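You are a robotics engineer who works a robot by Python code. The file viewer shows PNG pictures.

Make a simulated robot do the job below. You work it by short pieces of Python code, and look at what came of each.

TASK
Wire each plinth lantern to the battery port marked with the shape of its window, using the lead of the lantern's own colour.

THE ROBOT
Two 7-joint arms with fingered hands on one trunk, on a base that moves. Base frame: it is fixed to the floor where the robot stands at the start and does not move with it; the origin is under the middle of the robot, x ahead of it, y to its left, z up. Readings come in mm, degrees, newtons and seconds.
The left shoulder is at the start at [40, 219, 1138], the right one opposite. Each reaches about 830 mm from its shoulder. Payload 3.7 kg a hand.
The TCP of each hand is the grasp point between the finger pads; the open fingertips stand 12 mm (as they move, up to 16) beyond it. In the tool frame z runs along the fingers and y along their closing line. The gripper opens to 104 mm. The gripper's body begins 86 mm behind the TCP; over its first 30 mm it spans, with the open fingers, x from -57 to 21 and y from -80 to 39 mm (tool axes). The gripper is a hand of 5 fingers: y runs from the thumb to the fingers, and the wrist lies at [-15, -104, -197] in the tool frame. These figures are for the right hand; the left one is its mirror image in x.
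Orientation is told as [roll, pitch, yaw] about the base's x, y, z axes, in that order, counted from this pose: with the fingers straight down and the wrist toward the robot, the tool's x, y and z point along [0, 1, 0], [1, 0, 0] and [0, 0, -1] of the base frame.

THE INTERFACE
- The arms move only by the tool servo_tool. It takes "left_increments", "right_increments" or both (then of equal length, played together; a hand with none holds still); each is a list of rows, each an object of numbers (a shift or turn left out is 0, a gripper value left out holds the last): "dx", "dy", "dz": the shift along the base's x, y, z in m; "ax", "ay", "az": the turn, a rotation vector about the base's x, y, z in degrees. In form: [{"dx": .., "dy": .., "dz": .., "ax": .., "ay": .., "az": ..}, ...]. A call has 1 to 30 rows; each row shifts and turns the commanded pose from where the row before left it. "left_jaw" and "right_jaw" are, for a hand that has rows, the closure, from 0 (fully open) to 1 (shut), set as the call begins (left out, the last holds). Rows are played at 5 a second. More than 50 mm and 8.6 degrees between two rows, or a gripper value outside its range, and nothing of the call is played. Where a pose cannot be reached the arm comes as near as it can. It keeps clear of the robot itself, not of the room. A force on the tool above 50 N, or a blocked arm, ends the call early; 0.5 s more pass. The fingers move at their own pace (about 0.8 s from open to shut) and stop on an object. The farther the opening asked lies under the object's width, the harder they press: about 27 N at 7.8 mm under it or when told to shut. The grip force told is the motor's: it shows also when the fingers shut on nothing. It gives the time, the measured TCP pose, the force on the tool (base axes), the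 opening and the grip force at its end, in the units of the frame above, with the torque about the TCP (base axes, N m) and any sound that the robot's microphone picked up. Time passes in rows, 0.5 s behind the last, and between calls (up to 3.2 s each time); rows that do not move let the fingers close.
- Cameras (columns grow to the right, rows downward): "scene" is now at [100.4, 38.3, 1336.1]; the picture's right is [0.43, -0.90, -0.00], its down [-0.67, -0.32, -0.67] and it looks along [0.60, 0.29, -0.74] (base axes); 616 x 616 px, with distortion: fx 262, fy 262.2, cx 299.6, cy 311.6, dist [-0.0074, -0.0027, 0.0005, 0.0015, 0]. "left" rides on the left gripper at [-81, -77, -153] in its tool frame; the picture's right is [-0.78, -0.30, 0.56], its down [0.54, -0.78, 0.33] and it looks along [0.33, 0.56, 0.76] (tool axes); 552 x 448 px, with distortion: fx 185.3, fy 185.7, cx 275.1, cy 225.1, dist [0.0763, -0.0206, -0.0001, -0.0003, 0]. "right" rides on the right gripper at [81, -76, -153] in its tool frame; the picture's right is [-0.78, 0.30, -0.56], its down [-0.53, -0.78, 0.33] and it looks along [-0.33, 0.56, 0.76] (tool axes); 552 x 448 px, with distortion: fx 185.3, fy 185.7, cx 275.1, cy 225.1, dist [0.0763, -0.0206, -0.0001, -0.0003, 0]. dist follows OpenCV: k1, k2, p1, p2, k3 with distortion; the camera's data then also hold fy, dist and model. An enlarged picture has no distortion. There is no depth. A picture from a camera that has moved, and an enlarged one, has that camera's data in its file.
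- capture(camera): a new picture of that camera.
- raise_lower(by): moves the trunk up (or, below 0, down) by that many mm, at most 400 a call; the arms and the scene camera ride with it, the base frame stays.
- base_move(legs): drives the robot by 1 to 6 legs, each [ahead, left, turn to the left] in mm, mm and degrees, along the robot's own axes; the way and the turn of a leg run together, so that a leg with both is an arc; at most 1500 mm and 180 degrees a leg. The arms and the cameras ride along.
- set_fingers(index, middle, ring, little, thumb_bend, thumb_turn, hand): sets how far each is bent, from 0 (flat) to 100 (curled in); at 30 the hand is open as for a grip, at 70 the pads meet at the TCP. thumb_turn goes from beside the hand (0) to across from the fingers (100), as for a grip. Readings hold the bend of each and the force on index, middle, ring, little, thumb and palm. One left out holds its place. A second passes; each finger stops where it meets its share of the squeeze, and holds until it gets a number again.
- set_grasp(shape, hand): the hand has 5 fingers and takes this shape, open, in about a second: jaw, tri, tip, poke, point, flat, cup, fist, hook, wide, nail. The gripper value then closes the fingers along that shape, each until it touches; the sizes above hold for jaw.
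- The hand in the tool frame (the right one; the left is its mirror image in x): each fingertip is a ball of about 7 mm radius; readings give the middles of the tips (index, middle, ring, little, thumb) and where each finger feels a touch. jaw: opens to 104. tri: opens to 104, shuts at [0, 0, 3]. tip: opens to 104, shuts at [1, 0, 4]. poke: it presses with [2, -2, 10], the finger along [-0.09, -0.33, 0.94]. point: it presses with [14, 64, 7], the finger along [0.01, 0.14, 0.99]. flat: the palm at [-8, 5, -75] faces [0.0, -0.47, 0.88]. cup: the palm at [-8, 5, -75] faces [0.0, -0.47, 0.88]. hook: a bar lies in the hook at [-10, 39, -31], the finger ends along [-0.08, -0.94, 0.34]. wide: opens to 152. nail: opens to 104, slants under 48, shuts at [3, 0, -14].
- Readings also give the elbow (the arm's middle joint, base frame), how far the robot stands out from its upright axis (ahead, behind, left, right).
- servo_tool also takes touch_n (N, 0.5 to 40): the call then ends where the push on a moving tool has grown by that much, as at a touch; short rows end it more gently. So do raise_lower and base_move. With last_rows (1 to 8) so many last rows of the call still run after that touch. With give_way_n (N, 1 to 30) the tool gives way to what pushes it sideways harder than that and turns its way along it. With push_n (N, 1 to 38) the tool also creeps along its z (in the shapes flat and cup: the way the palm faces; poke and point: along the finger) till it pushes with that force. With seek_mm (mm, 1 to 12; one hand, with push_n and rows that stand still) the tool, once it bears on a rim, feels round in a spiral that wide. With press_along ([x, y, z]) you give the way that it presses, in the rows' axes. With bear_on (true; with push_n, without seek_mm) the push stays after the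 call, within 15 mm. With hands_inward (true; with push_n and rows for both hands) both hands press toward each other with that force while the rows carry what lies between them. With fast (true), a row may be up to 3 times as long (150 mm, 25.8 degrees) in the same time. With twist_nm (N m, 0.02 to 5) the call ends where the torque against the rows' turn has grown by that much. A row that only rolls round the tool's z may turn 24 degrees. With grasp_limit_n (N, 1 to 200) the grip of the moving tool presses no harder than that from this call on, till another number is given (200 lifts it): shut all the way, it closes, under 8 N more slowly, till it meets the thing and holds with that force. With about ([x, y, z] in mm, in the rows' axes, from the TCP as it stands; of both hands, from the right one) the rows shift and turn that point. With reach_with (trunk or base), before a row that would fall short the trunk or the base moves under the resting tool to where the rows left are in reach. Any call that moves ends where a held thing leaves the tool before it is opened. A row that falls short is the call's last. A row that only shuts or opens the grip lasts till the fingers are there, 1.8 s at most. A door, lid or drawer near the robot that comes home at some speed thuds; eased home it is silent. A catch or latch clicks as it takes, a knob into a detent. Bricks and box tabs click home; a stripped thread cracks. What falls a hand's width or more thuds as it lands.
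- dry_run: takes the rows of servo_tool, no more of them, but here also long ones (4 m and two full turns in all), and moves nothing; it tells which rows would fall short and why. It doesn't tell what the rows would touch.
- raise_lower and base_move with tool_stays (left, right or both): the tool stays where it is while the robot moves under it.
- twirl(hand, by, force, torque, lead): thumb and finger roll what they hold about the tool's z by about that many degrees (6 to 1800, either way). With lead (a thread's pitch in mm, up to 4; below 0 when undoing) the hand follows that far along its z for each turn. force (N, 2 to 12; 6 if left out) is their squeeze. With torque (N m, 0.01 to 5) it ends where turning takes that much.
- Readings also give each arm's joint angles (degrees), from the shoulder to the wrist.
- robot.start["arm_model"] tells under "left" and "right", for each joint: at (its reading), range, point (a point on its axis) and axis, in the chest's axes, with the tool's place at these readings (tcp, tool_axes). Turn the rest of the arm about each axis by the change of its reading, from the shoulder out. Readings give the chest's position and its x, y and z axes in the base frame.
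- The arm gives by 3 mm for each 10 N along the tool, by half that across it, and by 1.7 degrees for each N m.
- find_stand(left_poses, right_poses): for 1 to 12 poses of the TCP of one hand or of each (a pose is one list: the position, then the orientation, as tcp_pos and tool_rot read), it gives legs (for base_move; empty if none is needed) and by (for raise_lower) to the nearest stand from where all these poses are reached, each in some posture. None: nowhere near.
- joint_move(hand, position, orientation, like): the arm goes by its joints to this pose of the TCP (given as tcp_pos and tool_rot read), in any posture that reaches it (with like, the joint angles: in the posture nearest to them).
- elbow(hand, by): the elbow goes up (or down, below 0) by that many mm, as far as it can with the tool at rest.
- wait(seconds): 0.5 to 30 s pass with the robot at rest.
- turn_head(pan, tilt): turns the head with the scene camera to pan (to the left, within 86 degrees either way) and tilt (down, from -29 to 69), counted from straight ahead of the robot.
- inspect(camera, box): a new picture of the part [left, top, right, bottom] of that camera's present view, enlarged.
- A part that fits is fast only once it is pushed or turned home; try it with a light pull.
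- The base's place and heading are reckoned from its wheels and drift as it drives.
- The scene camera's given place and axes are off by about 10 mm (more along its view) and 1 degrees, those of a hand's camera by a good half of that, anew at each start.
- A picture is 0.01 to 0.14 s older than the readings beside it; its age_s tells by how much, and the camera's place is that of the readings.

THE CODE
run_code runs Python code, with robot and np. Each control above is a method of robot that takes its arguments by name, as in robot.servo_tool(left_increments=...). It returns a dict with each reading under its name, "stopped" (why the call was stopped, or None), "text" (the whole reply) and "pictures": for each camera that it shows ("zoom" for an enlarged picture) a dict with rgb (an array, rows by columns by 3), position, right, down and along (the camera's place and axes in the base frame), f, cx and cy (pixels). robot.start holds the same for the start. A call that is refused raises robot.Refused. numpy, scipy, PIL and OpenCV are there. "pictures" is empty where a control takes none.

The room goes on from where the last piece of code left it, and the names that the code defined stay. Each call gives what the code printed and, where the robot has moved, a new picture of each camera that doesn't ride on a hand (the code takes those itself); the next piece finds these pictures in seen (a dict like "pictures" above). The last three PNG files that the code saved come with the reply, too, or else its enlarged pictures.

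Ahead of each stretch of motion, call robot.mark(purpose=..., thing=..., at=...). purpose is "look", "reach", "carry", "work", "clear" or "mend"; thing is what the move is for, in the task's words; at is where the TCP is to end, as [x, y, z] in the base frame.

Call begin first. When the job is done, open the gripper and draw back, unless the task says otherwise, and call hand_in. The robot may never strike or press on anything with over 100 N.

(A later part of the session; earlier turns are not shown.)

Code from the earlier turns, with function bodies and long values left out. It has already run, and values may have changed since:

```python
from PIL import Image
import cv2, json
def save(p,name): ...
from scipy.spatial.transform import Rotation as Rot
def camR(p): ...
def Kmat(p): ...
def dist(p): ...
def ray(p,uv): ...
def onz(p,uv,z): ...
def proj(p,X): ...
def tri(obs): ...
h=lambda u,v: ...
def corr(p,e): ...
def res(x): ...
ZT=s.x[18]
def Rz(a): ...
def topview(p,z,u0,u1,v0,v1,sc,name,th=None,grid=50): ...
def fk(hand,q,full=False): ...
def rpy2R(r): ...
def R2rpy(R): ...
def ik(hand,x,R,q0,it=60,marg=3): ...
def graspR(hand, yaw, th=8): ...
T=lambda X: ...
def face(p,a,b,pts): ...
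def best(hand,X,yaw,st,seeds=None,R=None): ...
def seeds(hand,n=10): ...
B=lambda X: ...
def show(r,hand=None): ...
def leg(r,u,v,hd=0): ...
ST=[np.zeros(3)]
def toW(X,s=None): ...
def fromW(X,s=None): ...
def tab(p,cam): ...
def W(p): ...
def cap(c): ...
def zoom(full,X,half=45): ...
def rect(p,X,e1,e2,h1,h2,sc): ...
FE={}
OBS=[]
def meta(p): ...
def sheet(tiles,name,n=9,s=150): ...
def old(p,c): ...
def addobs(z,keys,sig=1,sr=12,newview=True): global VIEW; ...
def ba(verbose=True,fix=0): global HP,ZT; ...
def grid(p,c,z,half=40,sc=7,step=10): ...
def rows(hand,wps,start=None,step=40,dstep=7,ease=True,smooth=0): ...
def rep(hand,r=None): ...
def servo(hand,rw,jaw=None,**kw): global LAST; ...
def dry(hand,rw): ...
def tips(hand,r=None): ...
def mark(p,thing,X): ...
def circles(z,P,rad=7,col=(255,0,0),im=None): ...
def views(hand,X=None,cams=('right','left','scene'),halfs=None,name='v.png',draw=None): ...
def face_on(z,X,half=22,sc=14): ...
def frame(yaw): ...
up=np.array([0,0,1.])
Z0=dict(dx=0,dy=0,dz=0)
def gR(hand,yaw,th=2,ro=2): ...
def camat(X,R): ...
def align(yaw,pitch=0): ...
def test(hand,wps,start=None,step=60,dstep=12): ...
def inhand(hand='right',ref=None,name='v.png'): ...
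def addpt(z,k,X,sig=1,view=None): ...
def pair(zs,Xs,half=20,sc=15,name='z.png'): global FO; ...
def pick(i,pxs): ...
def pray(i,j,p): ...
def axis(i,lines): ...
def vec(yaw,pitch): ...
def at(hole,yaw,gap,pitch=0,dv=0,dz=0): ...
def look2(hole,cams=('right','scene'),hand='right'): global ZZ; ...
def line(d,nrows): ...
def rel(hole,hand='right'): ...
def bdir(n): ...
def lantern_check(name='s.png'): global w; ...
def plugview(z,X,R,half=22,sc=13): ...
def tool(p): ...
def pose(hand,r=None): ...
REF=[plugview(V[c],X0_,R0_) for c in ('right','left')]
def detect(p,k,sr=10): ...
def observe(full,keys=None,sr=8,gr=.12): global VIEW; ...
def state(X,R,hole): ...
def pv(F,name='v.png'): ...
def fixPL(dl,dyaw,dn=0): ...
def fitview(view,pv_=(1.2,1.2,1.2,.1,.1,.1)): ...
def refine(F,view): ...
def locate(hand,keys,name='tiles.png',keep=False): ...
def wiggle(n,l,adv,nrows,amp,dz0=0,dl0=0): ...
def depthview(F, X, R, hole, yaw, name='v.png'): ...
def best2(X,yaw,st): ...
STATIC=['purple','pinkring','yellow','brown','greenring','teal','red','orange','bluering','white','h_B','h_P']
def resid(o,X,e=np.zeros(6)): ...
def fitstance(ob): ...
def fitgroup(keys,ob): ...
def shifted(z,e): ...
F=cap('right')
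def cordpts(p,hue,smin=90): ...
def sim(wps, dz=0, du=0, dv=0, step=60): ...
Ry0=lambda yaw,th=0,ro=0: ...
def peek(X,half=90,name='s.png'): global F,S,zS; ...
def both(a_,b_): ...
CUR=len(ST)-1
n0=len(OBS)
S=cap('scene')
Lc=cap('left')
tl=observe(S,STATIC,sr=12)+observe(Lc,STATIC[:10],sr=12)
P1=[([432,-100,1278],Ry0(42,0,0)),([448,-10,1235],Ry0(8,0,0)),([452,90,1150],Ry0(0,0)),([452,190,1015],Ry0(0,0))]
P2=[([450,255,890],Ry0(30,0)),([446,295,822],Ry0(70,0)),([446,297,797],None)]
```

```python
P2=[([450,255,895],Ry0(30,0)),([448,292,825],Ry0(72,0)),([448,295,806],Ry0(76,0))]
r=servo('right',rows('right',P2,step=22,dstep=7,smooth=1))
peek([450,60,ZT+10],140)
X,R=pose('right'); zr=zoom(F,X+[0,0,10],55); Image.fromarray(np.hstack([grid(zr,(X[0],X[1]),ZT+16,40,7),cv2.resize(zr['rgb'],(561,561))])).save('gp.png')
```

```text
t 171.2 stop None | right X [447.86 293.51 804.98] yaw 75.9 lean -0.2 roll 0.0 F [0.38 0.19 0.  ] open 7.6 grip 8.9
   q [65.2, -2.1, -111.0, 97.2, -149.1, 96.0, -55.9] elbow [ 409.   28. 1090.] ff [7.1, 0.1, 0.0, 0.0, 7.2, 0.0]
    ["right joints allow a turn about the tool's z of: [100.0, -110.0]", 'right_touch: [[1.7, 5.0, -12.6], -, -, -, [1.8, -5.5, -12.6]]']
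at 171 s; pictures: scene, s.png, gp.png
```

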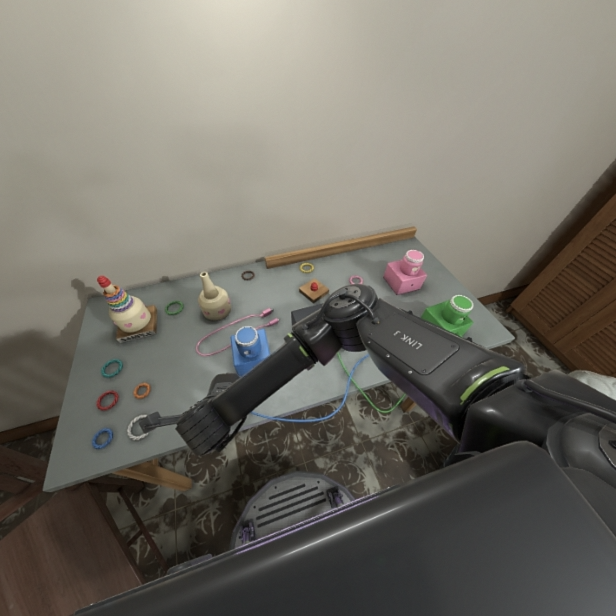

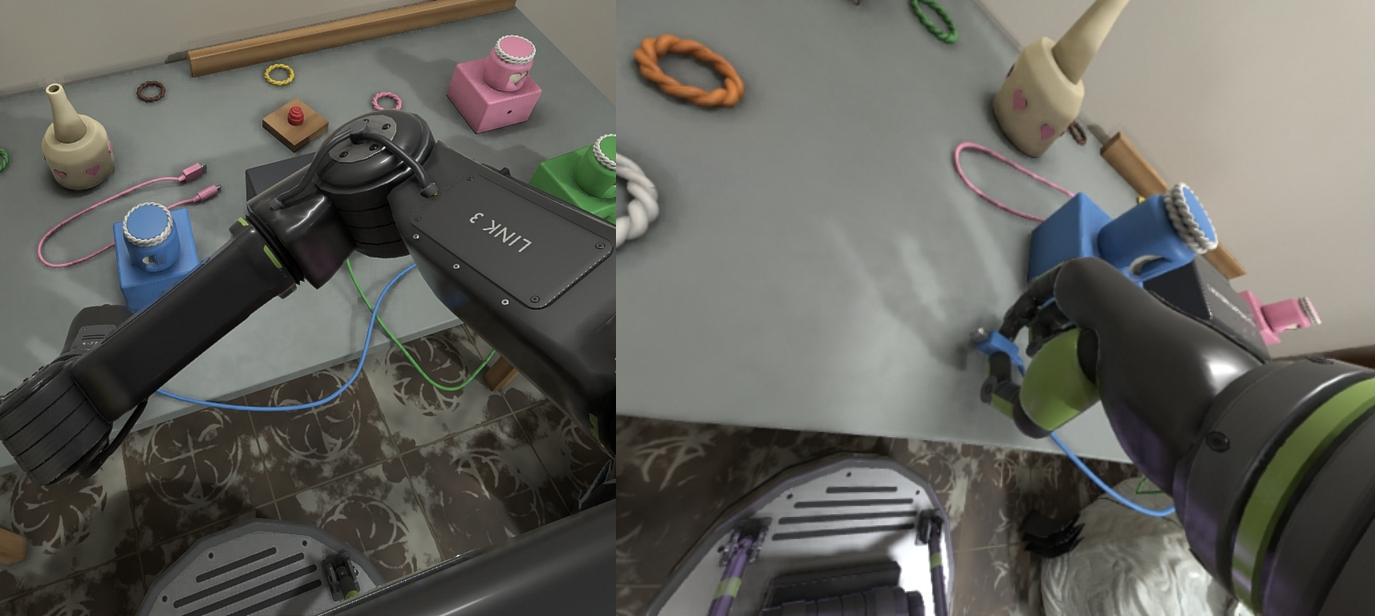

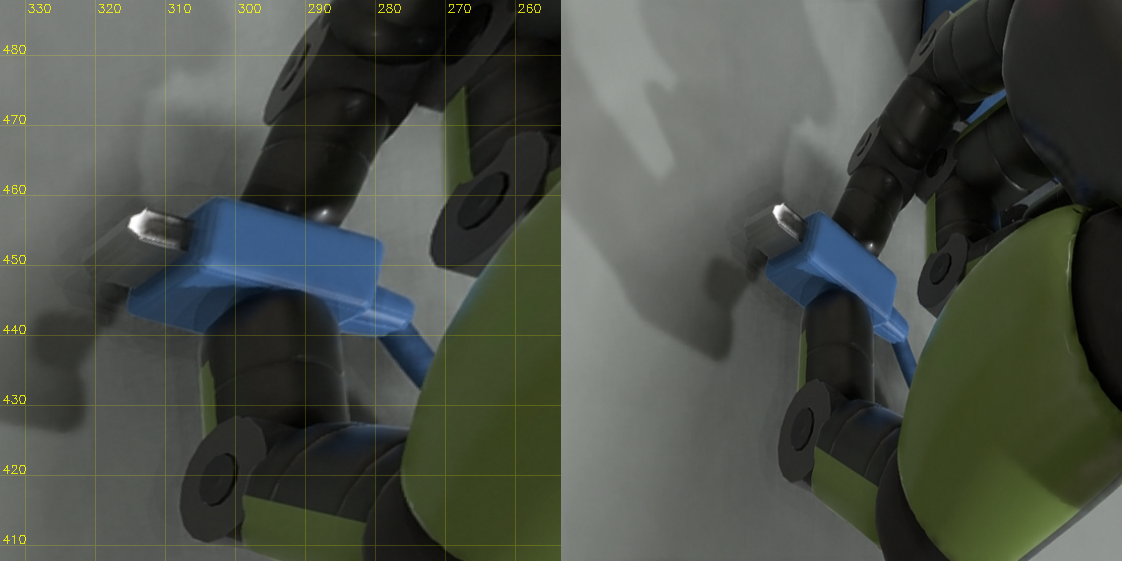

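```python
n,l=frame(80); Rg=Ry0(80,0); g=np.array([438,328,0.])
r=servo('right',rows('right',[(g+up*803,Rg),(g+up*797.5,None)],step=8),touch_n=4)
X,R=pose('right'); mark('work','blue lead, flat plug: tip it flat',X+l*29+up*7)
rw=[Z0]*3+line(l*8+up*2.5,2)+line(l*13+up*4.5,3)+line(l*8,2)
r=servo('right',rw,jaw=0.71)
def lookplug(X,z0=5,name='gp.png',hand='right',half=40):
    global F,zr
    F=cap(hand); zr=zoom(F,X,55); Image.fromarray(np.hstack([grid(zr,(X[0],X[1]),ZT+z0,half,7),cv2.resize(circles(zr,tips(hand)[[0,4]]),(half*14+1,half*14+1))])).save(name)
lookplug([425,333,ZT+5]); print(tips('right')[[0,4]])
```

```text
t 173.4 stop None | right X [437.85 327.73 797.88] yaw 79.6 lean -0.1 roll -0.0 F [ 0.95  0.31 -0.2 ] open 7.6 grip 9.1
   q [54.9, -4.5, -102.9, 92.5, -159.7, 98.5, -67.2] elbow [ 381.   44. 1046.] ff [7.2, 0.1, 0.0, 0.1, 7.2, 0.0]
    ["right joints allow a turn about the tool's z of: [50.0, -100.0]", 'right_touch: [[2.4, 4.9, -12.1], -, -, -, [2.3, -5.7, -12.8]]']
t 176.6 stop None | right X [409.17 334.94 805.86] yaw 79.7 lean -0.1 roll 0.2 F [ 0.19 -0.06  0.4 ] open 30.4 grip 0.1
   q [50.9, -5.5, -101.8, 95.5, -163.3, 103.7, -67.3] elbow [ 368.   51. 1028.] ff [0.3, 0.0, 0.1, 0.1, 0.0, 0.0]
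    ["right joints allow a turn about the tool's z of: [40.0, -110.0]"]
[[431.9  333.67 819.09]
 [386.99 340.51 820.55]]
at 177 s; pictures: scene, gp.png
```

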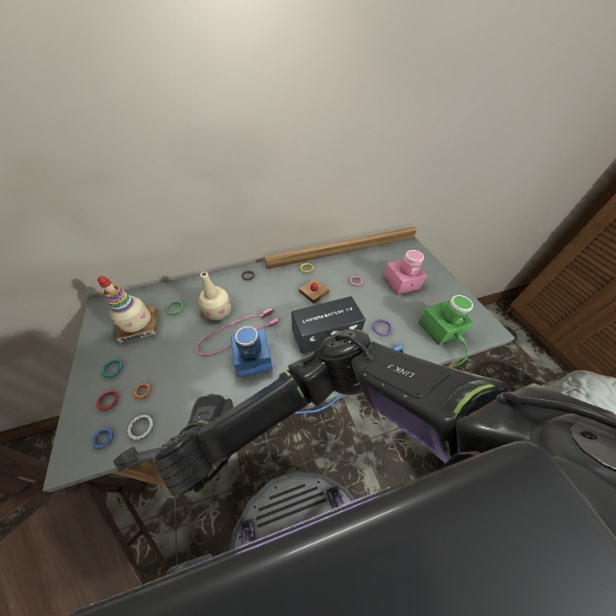

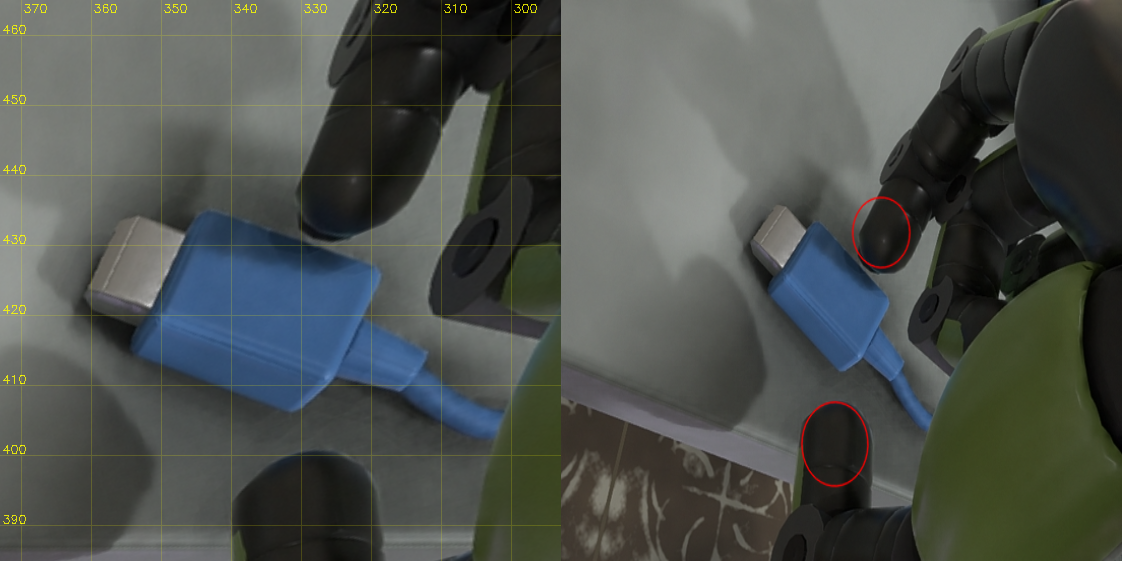

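```python
n,l=frame(71); Rg=Ry0(71,8,0); g=np.array([420.2,332.8,0.]); mark('reach','blue lead, flat plug',g+up*792.5)
test('right',[(g+up*806,Rg),(g+up*792,None)],step=6,dstep=4)
rw=rows('right',[(g+up*806,Rg)],step=5,dstep=3.5,ease=False)+line([0,0,-8],2)+line([0,0,-9],6)
r=servo('right',rw,jaw=0.76,touch_n=2.5); print(tips('right')[[0,4]])
lookplug([422,337,ZT+5],half=35)
```

```text
6 every row is in reach
t 179.7 stop stopped in row 12 (right hand): the force on the tool changed by as much as was asked; the commanded pose now lies on the row's line, as far along as the tool got | right X [421.71 331.93 791.78] yaw 71.1 lean 7.9 roll 0.1 F [-0.76 -0.38  0.1 ] open 25.2 grip 0.0
   q [51.6, -3.7, -104.0, 94.9, -163.9, 99.9, -54.4] elbow [ 370.   43. 1026.] ff [0.1, 0.0, 0.1, 0.1, 1.0, 0.0]
    ["right joints allow a turn about the tool's z of: [60.0, -40.0]", "stopped in row 12 (right hand): the force on the tool changed by as much as was asked; the commanded pose now lies on the row's line, as far along as the tool got", 'right_touch: [-, -, -, -, [-2.4, -22.4, -8.2]]']
[[441.19 326.51 805.1 ]
 [403.09 337.5  806.79]]
at 180 s; pictures: scene, gp.png
```

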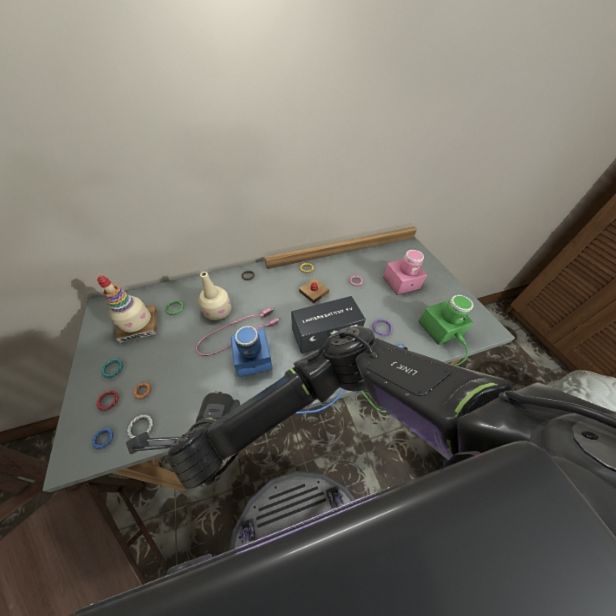

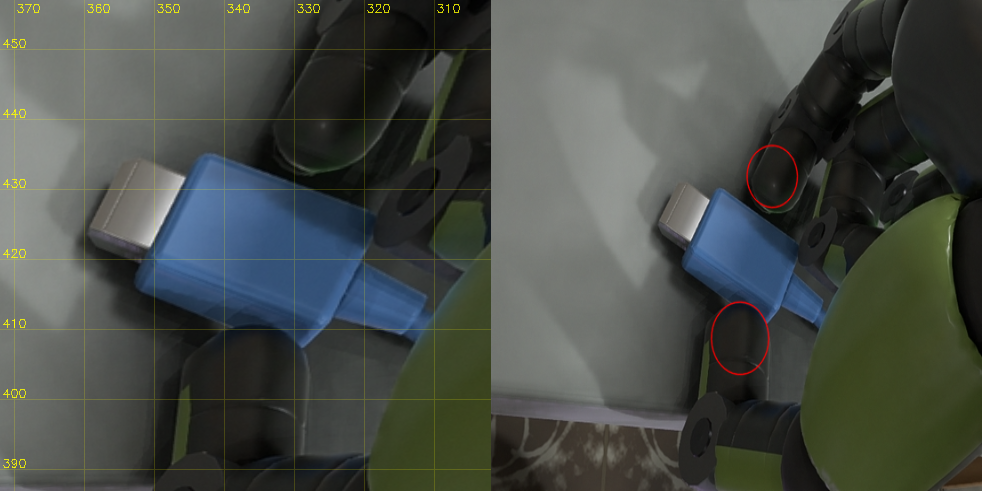

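```python
r=servo('right',[Z0]*5,jaw=1.0,push_n=3,grasp_limit_n=6); print(r['right_fingertips'])
lookplug([422,337,ZT+5],half=35); X0_,R0_=tool(F); print(X0_); ZR0=zoom(F,X0_+R0_@np.array([18,0,-10.]),44); ZL0=zoom(cap('left'),X0_+R0_@np.array([18,0,-10.]),44)
Image.fromarray(np.hstack([grid(ZR0,(422,337),ZT+5,30,11),grid(ZL0,(422,337),ZT+5,30,11)])).save('gp.png')
```

```text
t 182.0 stop None | right X [420.43 332.95 790.65] yaw 71.0 lean 8.0 roll 0.1 F [ 0.35 -0.22  4.2 ] open 13.3 grip 5.7
   q [51.5, -3.8, -104.1, 94.8, -164.1, 99.9, -54.2] elbow [ 370.   43. 1026.] ff [8.1, 0.0, 0.0, 0.0, 6.6, 0.0]
    ["right joints allow a turn about the tool's z of: [60.0, -40.0]", 'left_mean force: [0.06, -0.07, 0.01]', 'right_mean force: [0.5, -0.46, 3.53]', 'right_touch: [[3.3, 9.9, -11.6], -, -, -, [2.1, -9.7, -13.8]]']
[[3.0, 13.8, -14.1], [-9.0, -2.9, -58.0], [-24.9, -5.1, -64.9], [-37.1, -6.7, -70.4], [2.9, -15.1, -15.0]]
[420.43 332.95 790.65]
at 182 s; pictures: scene, gp.png
```

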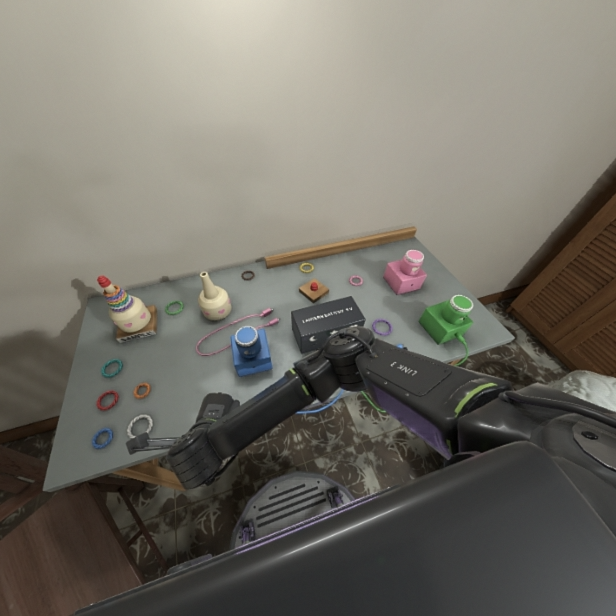

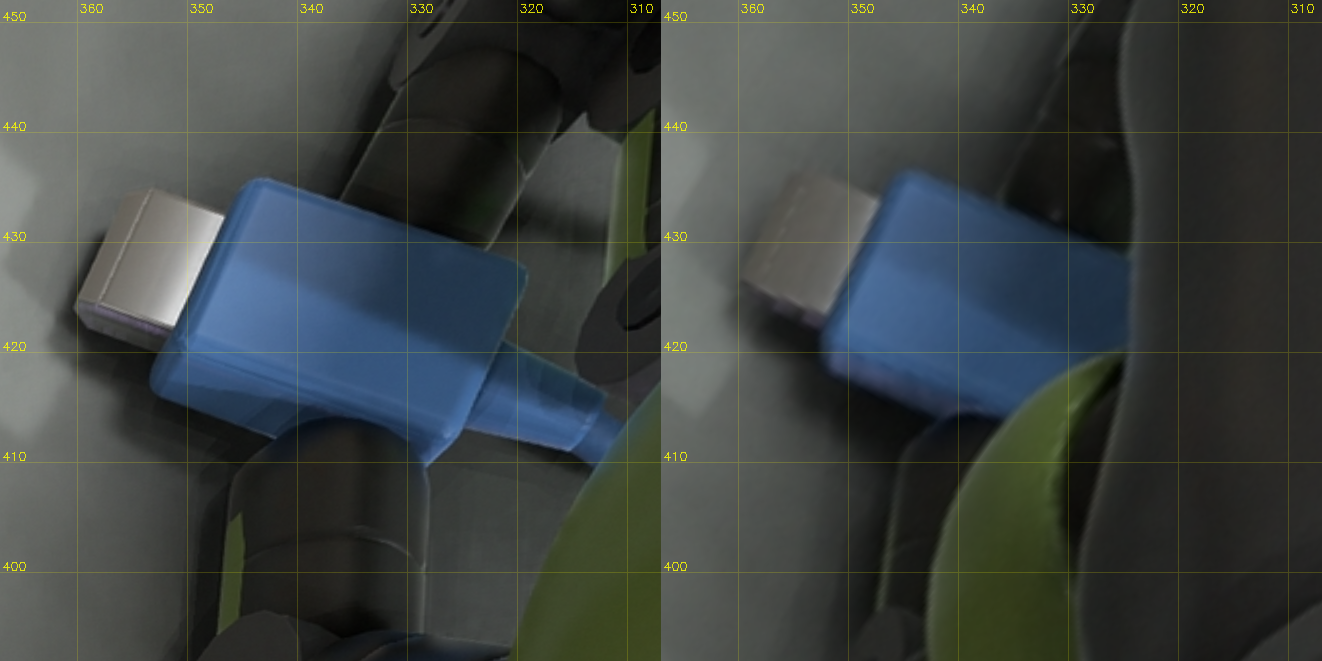

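```python
PL=dict(tip=R0_.T@(np.array([428.8,357.5,ZT+5])-X0_),ax=R0_.T@frame(71.5)[0],up=R0_.T@up); print(PL)
refB=plugview(ZR0,X0_,R0_)
mark('carry','blue lead, flat plug',[506,53,820])
r=servo('right',[dict(dz=.008)]*3+[Z0],jaw=1.0,grasp_limit_n=14); print(r['right_fingertips'])
F=cap('right'); X,R=tool(F); z=zoom(F,X+R@PL['tip']*.7,44)
Image.fromarray(np.hstack([REF[0],refB,plugview(z,X,R)])).save('v.png')
```

```text
{'tip': array([ 27.67,  -0.06, -10.52]), 'ax': array([ 0.99, -0.01,  0.14]), 'up': array([ 0.14,  0.  , -0.99])}
t 183.0 stop None | right X [418.87 331.96 812.91] yaw 71.2 lean 7.8 roll -0.0 F [0.38 0.5  0.  ] open 12.1 grip 13.8
   q [53.3, -3.8, -102.5, 98.0, -162.2, 102.8, -54.7] elbow [ 374.   39. 1038.] ff [12.4, 0.1, 0.0, 0.0, 12.3, 0.0]
    ["right joints allow a turn about the tool's z of: [90.0, -50.0]", 'right_touch: [[2.8, 8.8, -14.4], -, -, -, [2.2, -8.8, -14.5]]']
[[3.3, 12.9, -13.7], [-9.0, -2.9, -58.0], [-25.0, -3.8, -66.3], [-36.8, -5.1, -70.7], [2.9, -15.1, -15.0]]
at 183 s; pictures: scene, v.png
```

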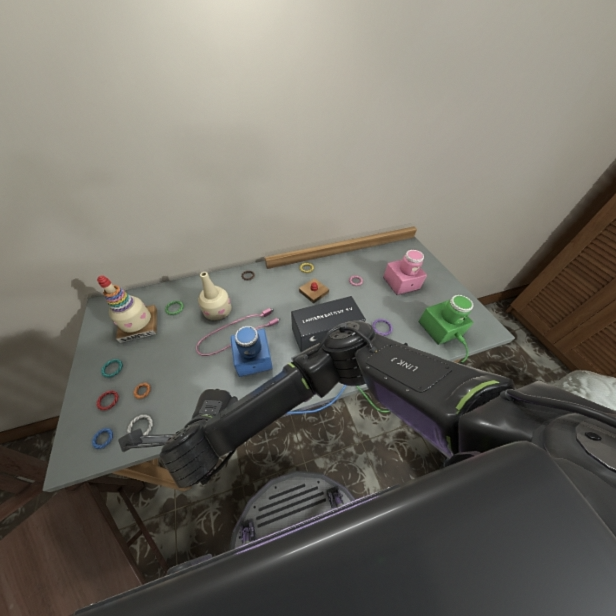

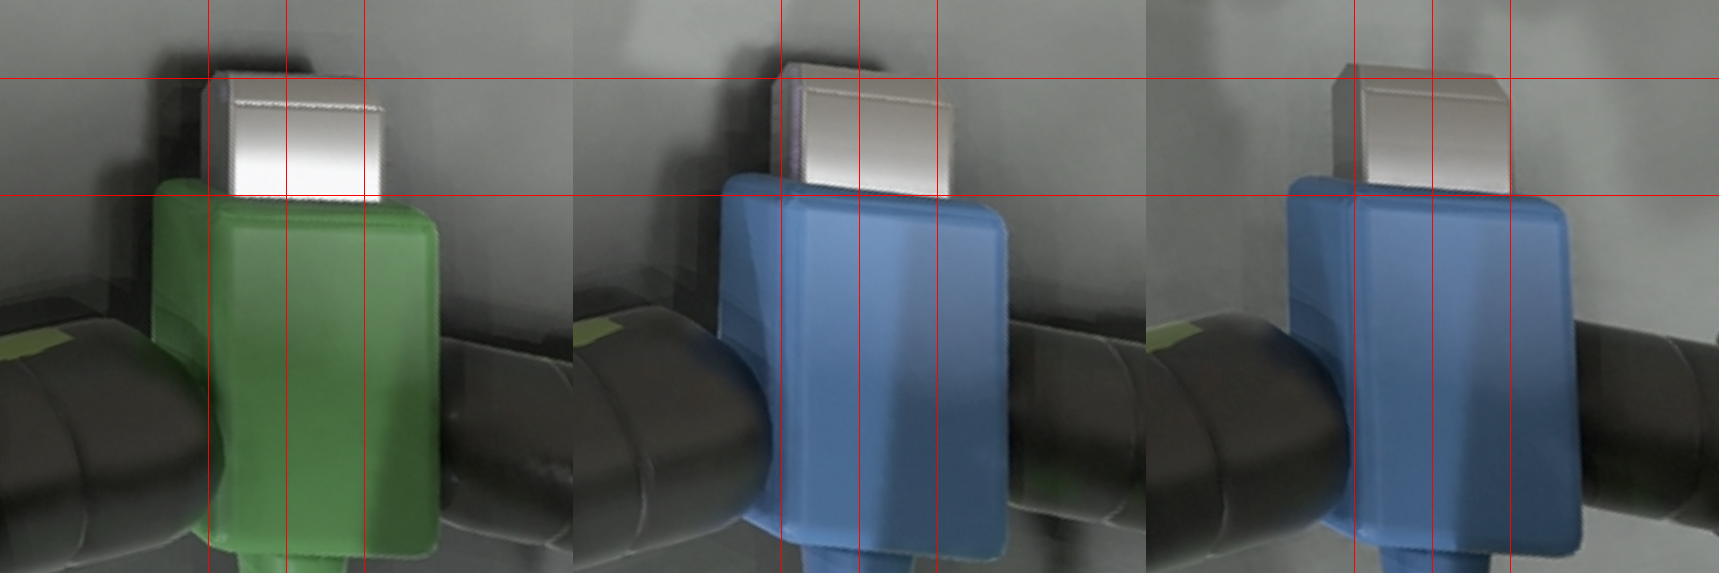

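```python
def turnPL(dpitch=0,droll=0):
    lft=np.cross(PL['up'],PL['ax']); Q=Rot.from_rotvec(-lft*np.radians(dpitch)+PL['ax']*np.radians(droll)); PL['ax']=Q.apply(PL['ax']); PL['up']=Q.apply(PL['up'])
dcam=X+R@PL['tip']-W(F)['position']; dcam/=np.linalg.norm(dcam)
fixPL(.8,-1.2,.6); PL['tip']=PL['tip']+R.T@dcam*3.0; turnPL(-4,1.5); print(PL)
pM=FE['p_moon']['X']; YB=0.45
P1=[([430,322,870],align(66)),([462,262,985],align(48)),([485,170,1060],align(22)),([488,90,1010],align(4,2))]
test('right',P1+[([475,62,900],align(0,10)),([468,58,848],align(0,18)),at(pM,YB,5),at(pM,YB,-9)])
r=servo('right',rows('right',P1,step=28,dstep=6,smooth=1))
peek([440,-40,ZT+10],130)
```

```text
{'tip': array([27.31,  0.55, -7.98]), 'ax': array([0.98, 0.01, 0.21]), 'up': array([ 0.21,  0.03, -0.98])}
12 every row is in reach
t 186.7 stop None | right X [ 490.56   90.53 1012.5 ] yaw 4.9 lean 14.3 roll 1.9 F [-0.15  1.11 -0.9 ] open 12.0 grip 13.9
   q [112.1, 14.9, -118.5, 117.7, -91.0, 100.4, 6.8] elbow [ 415.  -63. 1335.] ff [12.1, 0.0, 0.1, 0.1, 12.2, 0.0]
    ["right joints allow a turn about the tool's z of: [200.0, -140.0]", 'right_touch: [[3.2, 8.6, -14.0], -, -, -, [1.2, -8.2, -14.7]]']
at 187 s; pictures: scene, s.png
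```

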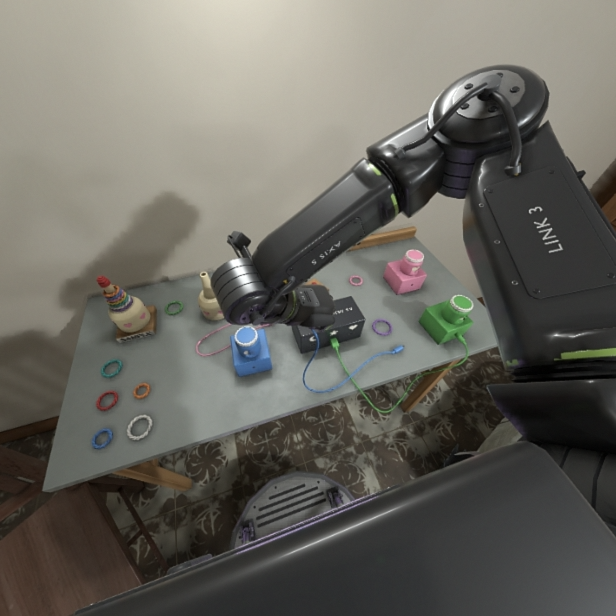

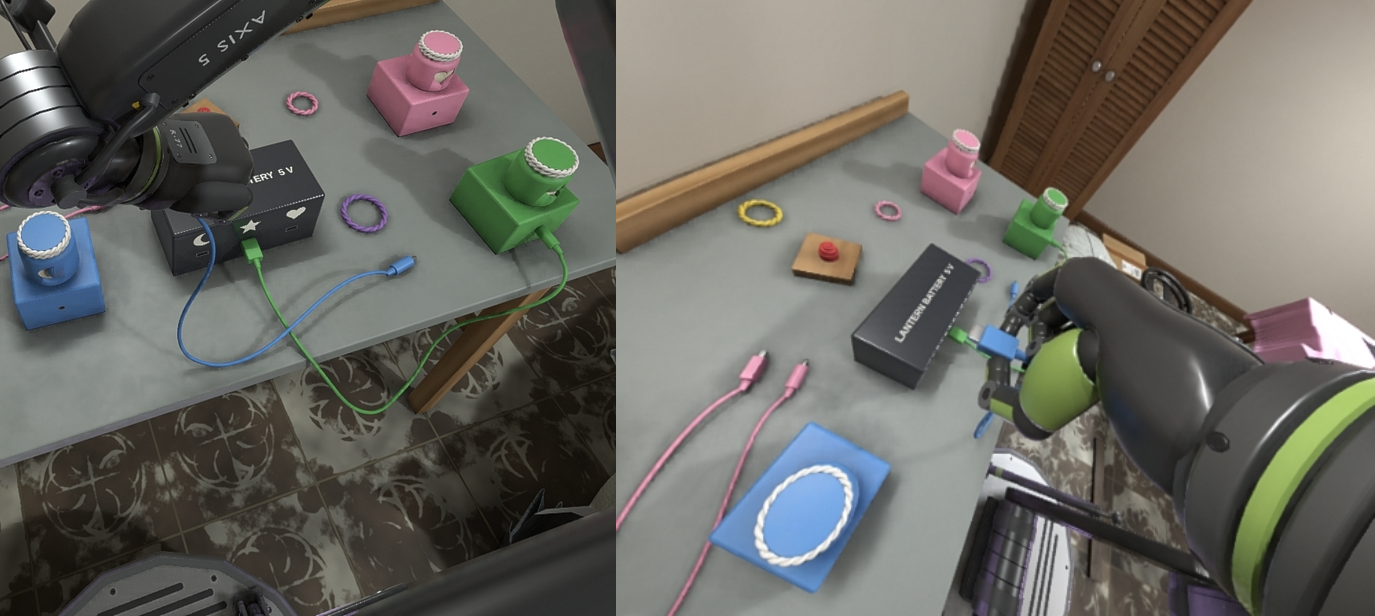

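```python
r=servo('right',rows('right',[([478,66,910],align(0,8)),([470,58,850],align(0,14))],step=20,dstep=5,smooth=1))
peek([440,-40,ZT+10],130)
X,R,F=locate('right',['t1','t2','t3','s_moon','s_star','s_heart','p_moon','p_heart']); state(X,R,pM); pv(F)
```

```text
t 189.1 stop None | right X [470.59  58.2  848.42] yaw 1.0 lean 25.9 roll 1.4 F [-0.19  0.06  0.  ] open 12.0 grip 13.8
   q [86.2, 13.1, -131.9, 115.2, -120.9, 99.2, 31.4] elbow [ 435.  -58. 1193.] ff [12.2, 0.0, 0.0, 0.0, 12.2, 0.0]
    ["right joints allow a turn about the tool's z of: [200.0, -60.0]", 'right_touch: [[2.4, 8.7, -14.2], -, -, -, [1.7, -8.8, -14.3]]']
   correction at TCP [-0.74  0.14  0.53] res 0.18 8
   tip-hole [-35.84   5.6   35.66] yaw -0.0 pitch 14.0 roll 0.3
at 189 s; pictures: scene, s.png, tiles.png, v.png
```

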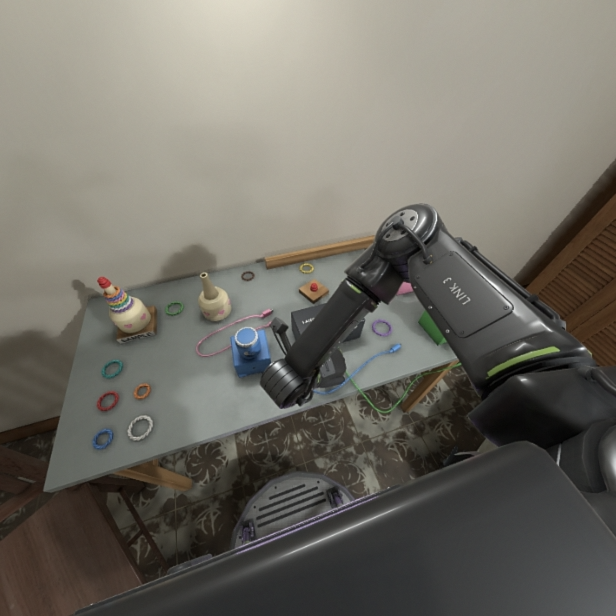

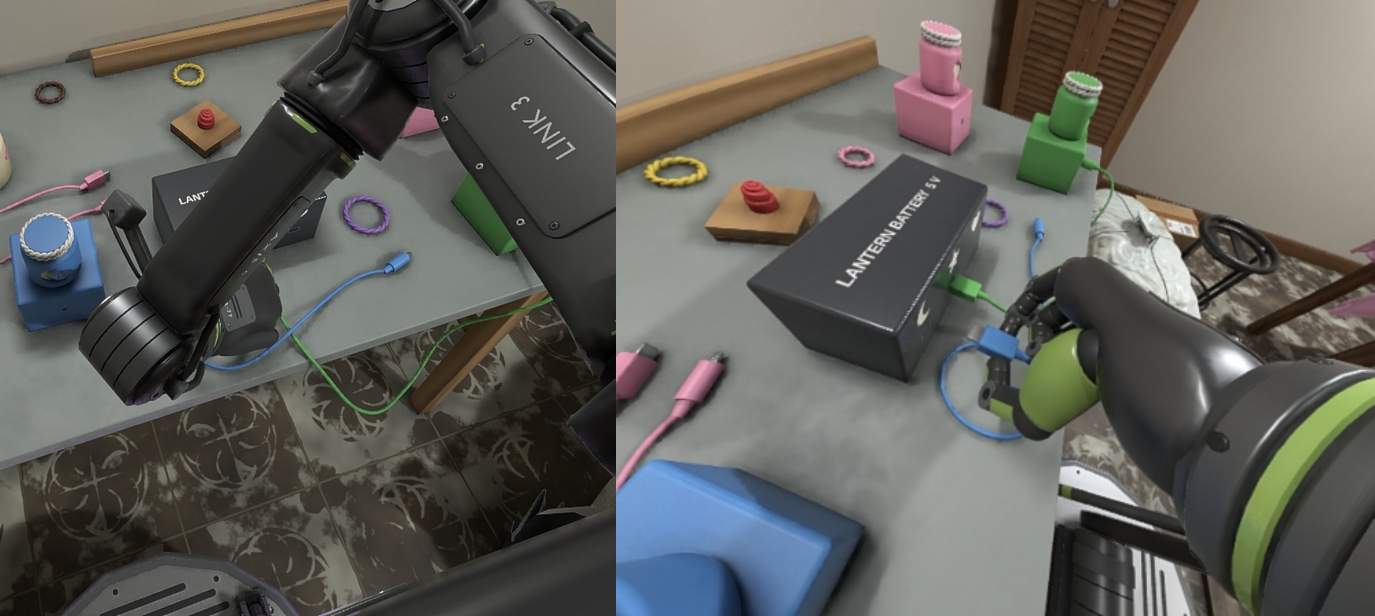

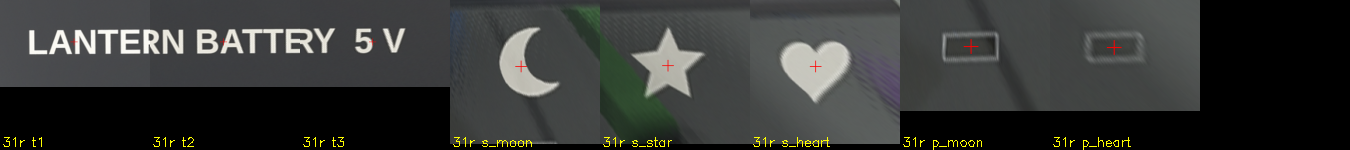

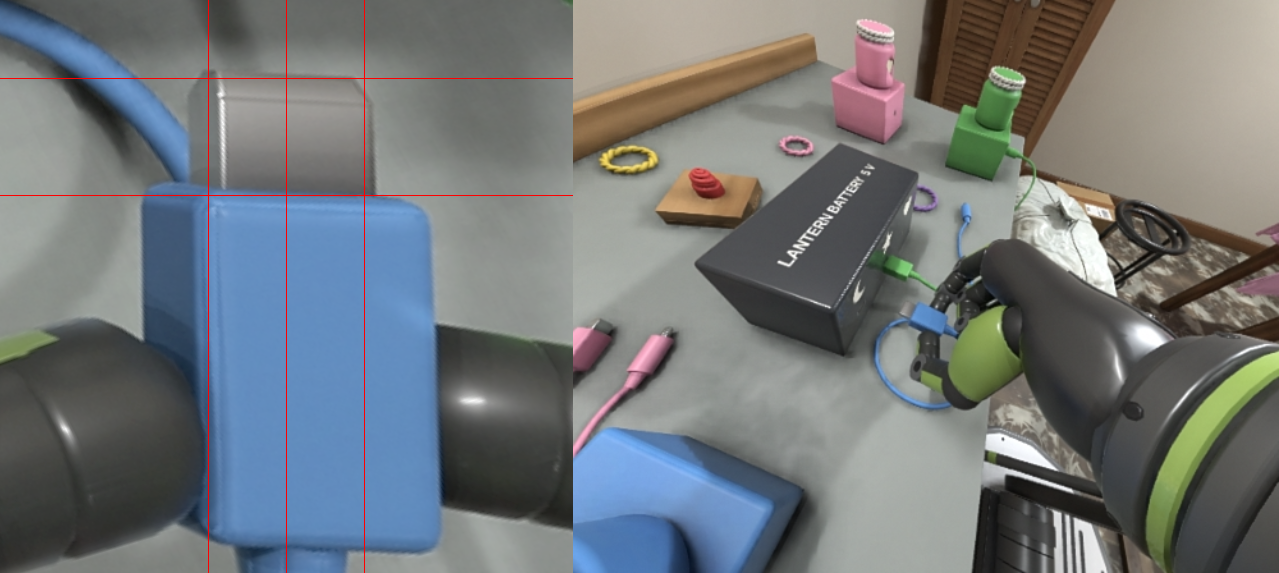

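```python
fixPL(.3,.5)
r=servo('right',rows('right',[at(pM,YB,15,5,1,7),at(pM,YB,5)],start=(X,R),step=8,dstep=5))
X,R,F=locate('right',['t1','t2','t3']); state(X,R,pM); pv(F)
```

```text
t 191.0 stop None | right X [496.83  50.16 818.78] yaw 0.9 lean 12.1 roll 1.7 F [-0.45 -0.69  0.1 ] open 12.0 grip 13.8
   q [85.8, 14.9, -130.0, 102.1, -112.7, 90.9, 9.9] elbow [ 436.  -69. 1196.] ff [12.2, 0.1, 0.1, 0.0, 12.2, 0.1]
    ["right joints allow a turn about the tool's z of: [190.0, -70.0]", 'right_touch: [[2.6, 9.2, -14.0], -, -, -, [2.6, -9.0, -14.5]]']
   correction at TCP [0.35 0.51 0.16] res 0.03 3
   tip-hole [-4.55 -1.7   0.07] yaw 0.4 pitch 0.1 roll -0.1
at 191 s; pictures: scene, tiles.png, v.png
```

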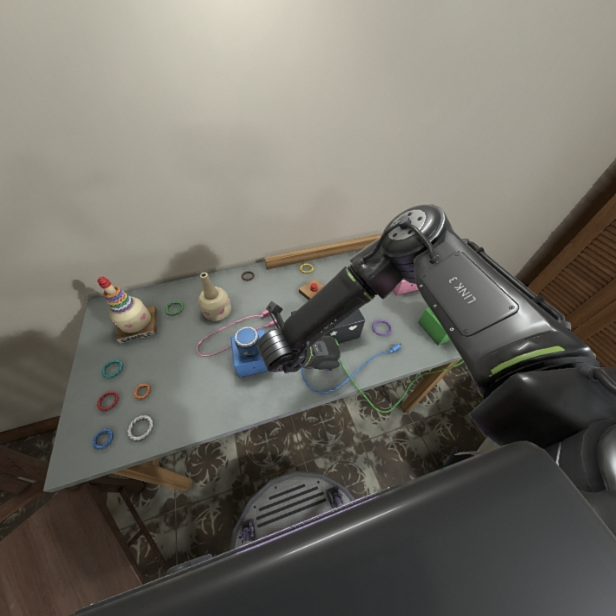

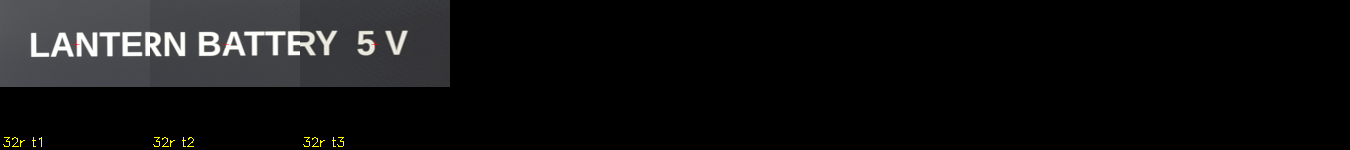

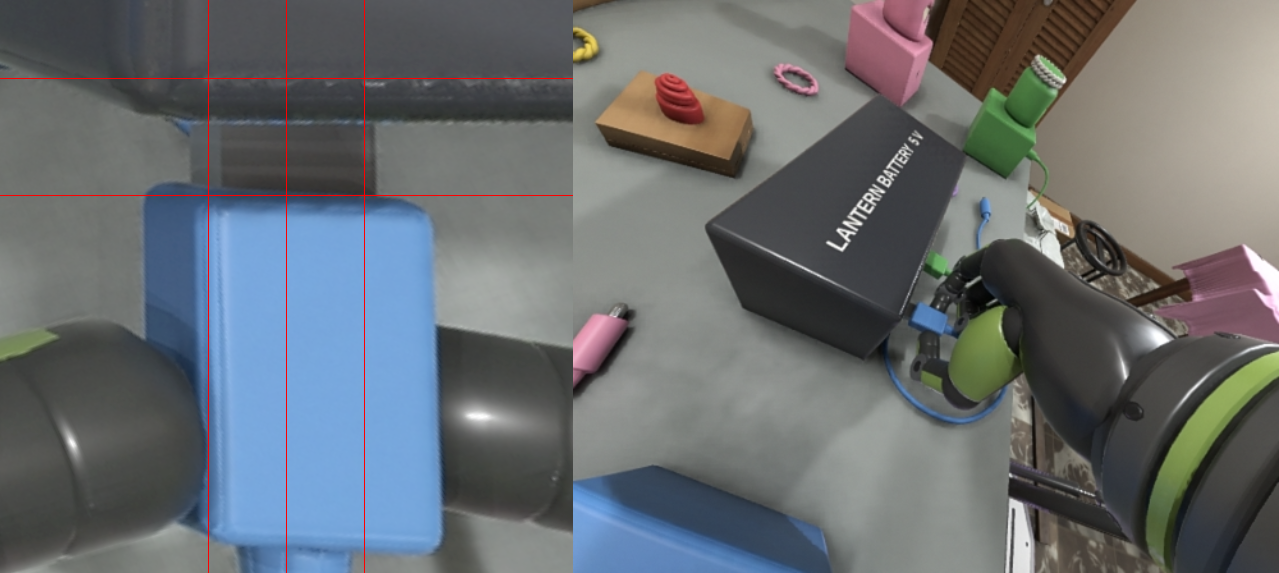

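```python
n,l=frame(YB); mark('work','blue lead, flat plug into the moon port',at(pM,YB,-9)[0])
r=servo('right',line(n*1.5+l*1.8,2)+line(n*4,3)+wiggle(n,l,5,5,.5),touch_n=6)
X,R,F=locate('right',['t1','t2','t3']); state(X,R,pM); depthview(F,X,R,pM,YB)
```

```text
t 193.2 stop None | right X [504.21  54.56 820.14] yaw 1.0 lean 11.9 roll 1.8 F [-5.22  0.18 -0.2 ] open 11.8 grip 13.9
   q [85.8, 14.5, -129.6, 100.3, -112.3, 90.6, 8.3] elbow [ 436.  -66. 1195.] ff [13.2, 0.0, 0.0, 0.0, 12.9, 0.0]
    ["right joints allow a turn about the tool's z of: [190.0, -70.0]", 'right_touch: [[2.5, 8.9, -13.9], -, -, -, [2.0, -9.8, -15.0]]']
   correction at TCP [ 0.26 -1.31 -0.14] res 0.08 3
   tip-hole [2.79 0.91 1.04] yaw 0.5 pitch -0.1 roll -0.2
at 193 s; pictures: scene, tiles.png, v.png
```

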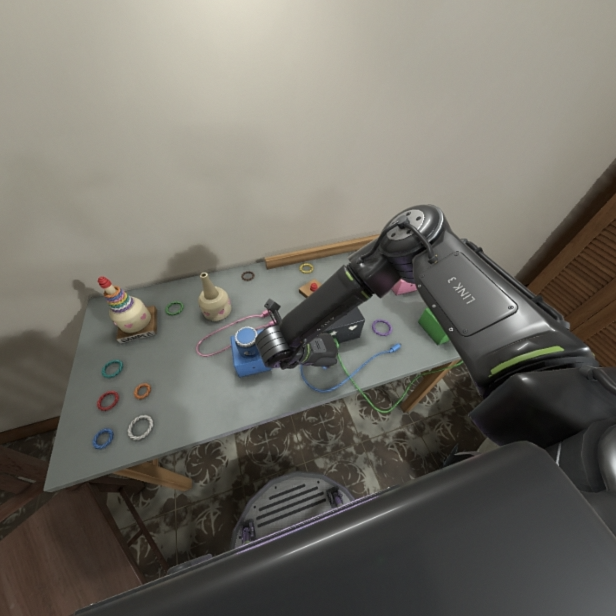

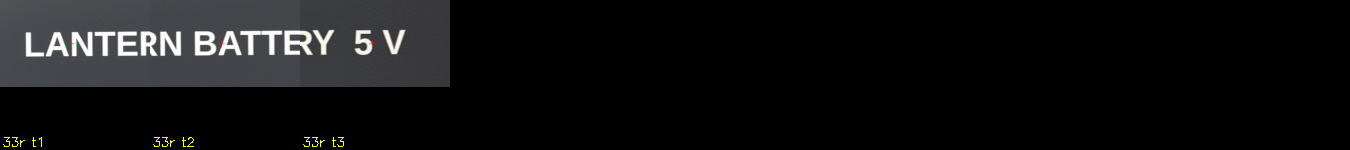

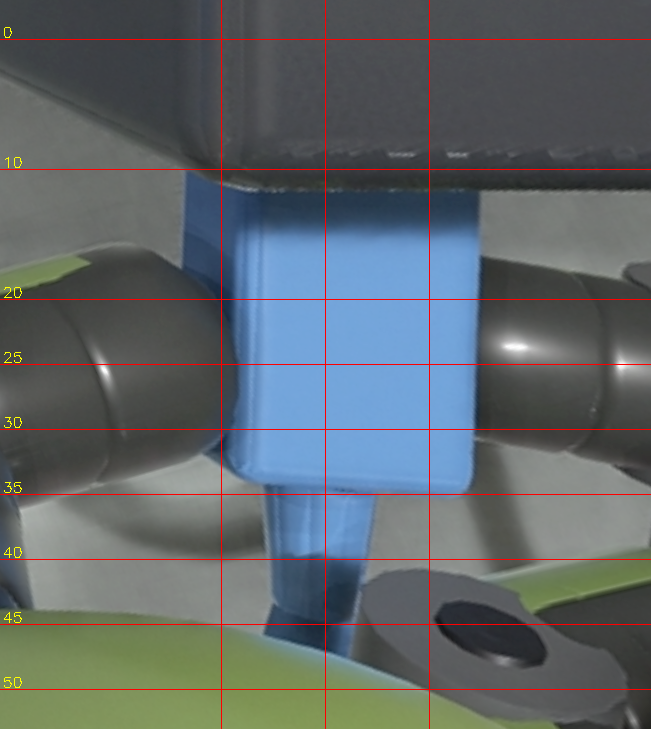

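```python
r=servo('right',wiggle(n,l,11.5,12,.5,-.8,-.8)+[Z0],touch_n=14,jaw=1.0,grasp_limit_n=21)
X,R,F=locate('right',['t1','t2','t3']); state(X,R,pM); depthview(F,X,R,pM,YB)
```

```text
t 196.0 stop None | right X [514.59  53.43 817.89] yaw 1.0 lean 12.0 roll 1.7 F [-11.25   0.74   1.4 ] open 11.7 grip 20.8
   q [85.7, 14.3, -129.6, 98.0, -112.2, 89.8, 6.3] elbow [ 437.  -64. 1196.] ff [20.0, 0.0, 0.1, 0.1, 20.4, 0.0]
    ["right joints allow a turn about the tool's z of: [190.0, -70.0]", 'heard: snap', 'right_touch: [[2.7, 8.8, -14.1], -, -, -, [3.6, -9.4, -15.0]]']
   correction at TCP [-1.7  -0.75 -0.09] res 0.44 3
   tip-hole [11.21  0.45 -1.13] yaw 0.8 pitch -0.0 roll -0.1
at 196 s; pictures: scene, tiles.png, v.png
```

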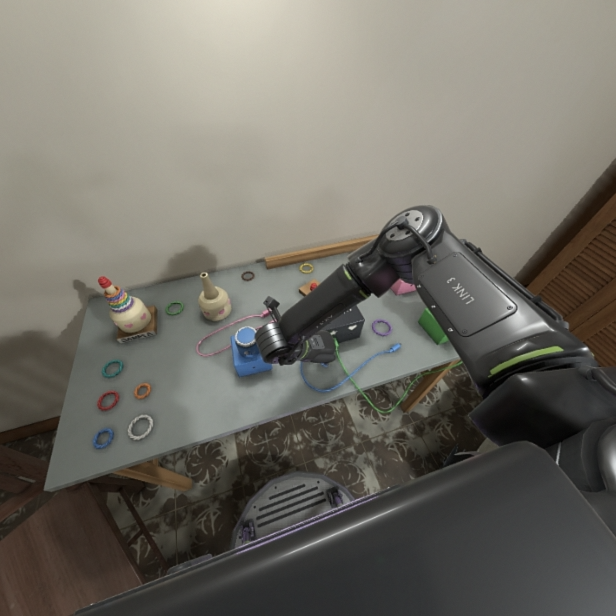

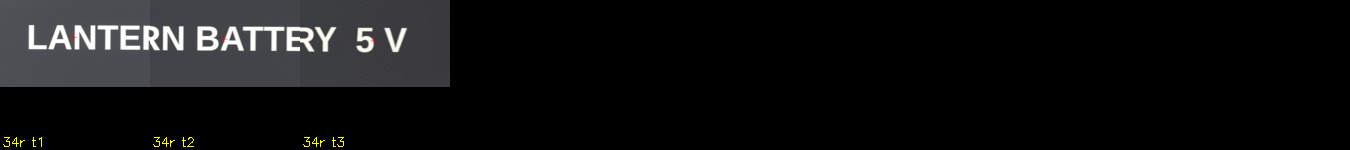

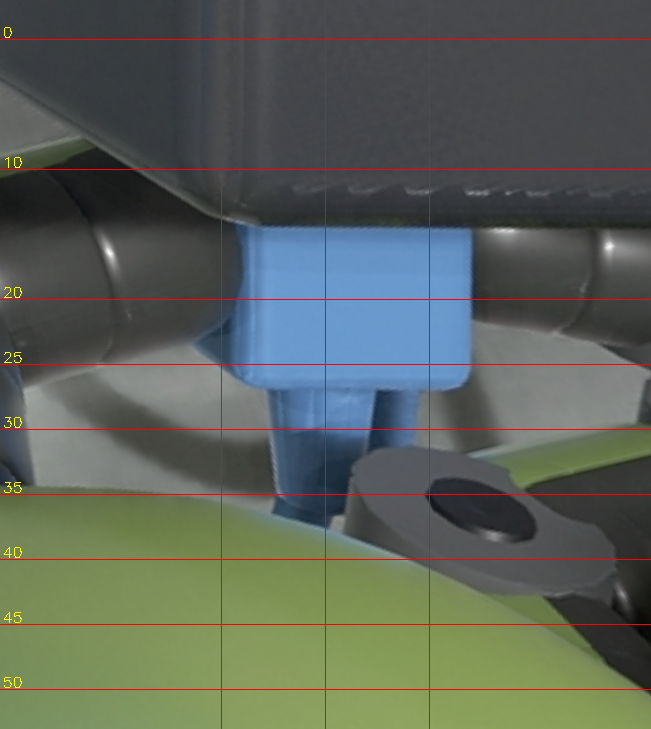

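```python
mark('work','blue lead, flat plug: light pull',X-n*5)
r=servo('right',line(-n*10.5,6)+[Z0]*2)
X,R,F=locate('right',['t1','t2','t3']); state(X,R,pM); depthview(F,X,R,pM,YB)
peek([450,-170,ZT+10],50); Image.fromarray(grid(zS,(458,-185),ZT+6,50,6)).save('gp.png')
```

```text
t 197.9 stop None | right X [509.83  52.19 819.02] yaw 1.1 lean 12.1 roll 1.7 F [ 4.85  3.11 -0.2 ] open 11.4 grip 21.3
   q [85.8, 14.6, -129.6, 99.7, -112.6, 90.4, 7.7] elbow [ 436.  -66. 1196.] ff [18.5, 0.1, 0.1, 0.0, 20.9, 0.1]
    ["right joints allow a turn about the tool's z of: [190.0, -70.0]", 'left_mean force: [0.06, -0.11, 0.18]', 'right_mean force: [3.9, 3.48, -0.93]', 'right_touch: [[4.0, 8.0, -13.7], -, -, -, [4.8, -10.0, -15.0]]']
   correction at TCP [-0.42  0.13 -0.22] res 0.41 3
   tip-hole [ 7.67  0.15 -0.06] yaw 0.9 pitch 0.1 roll -0.1
at 198 s; pictures: scene, v.png, s.png, gp.png
```

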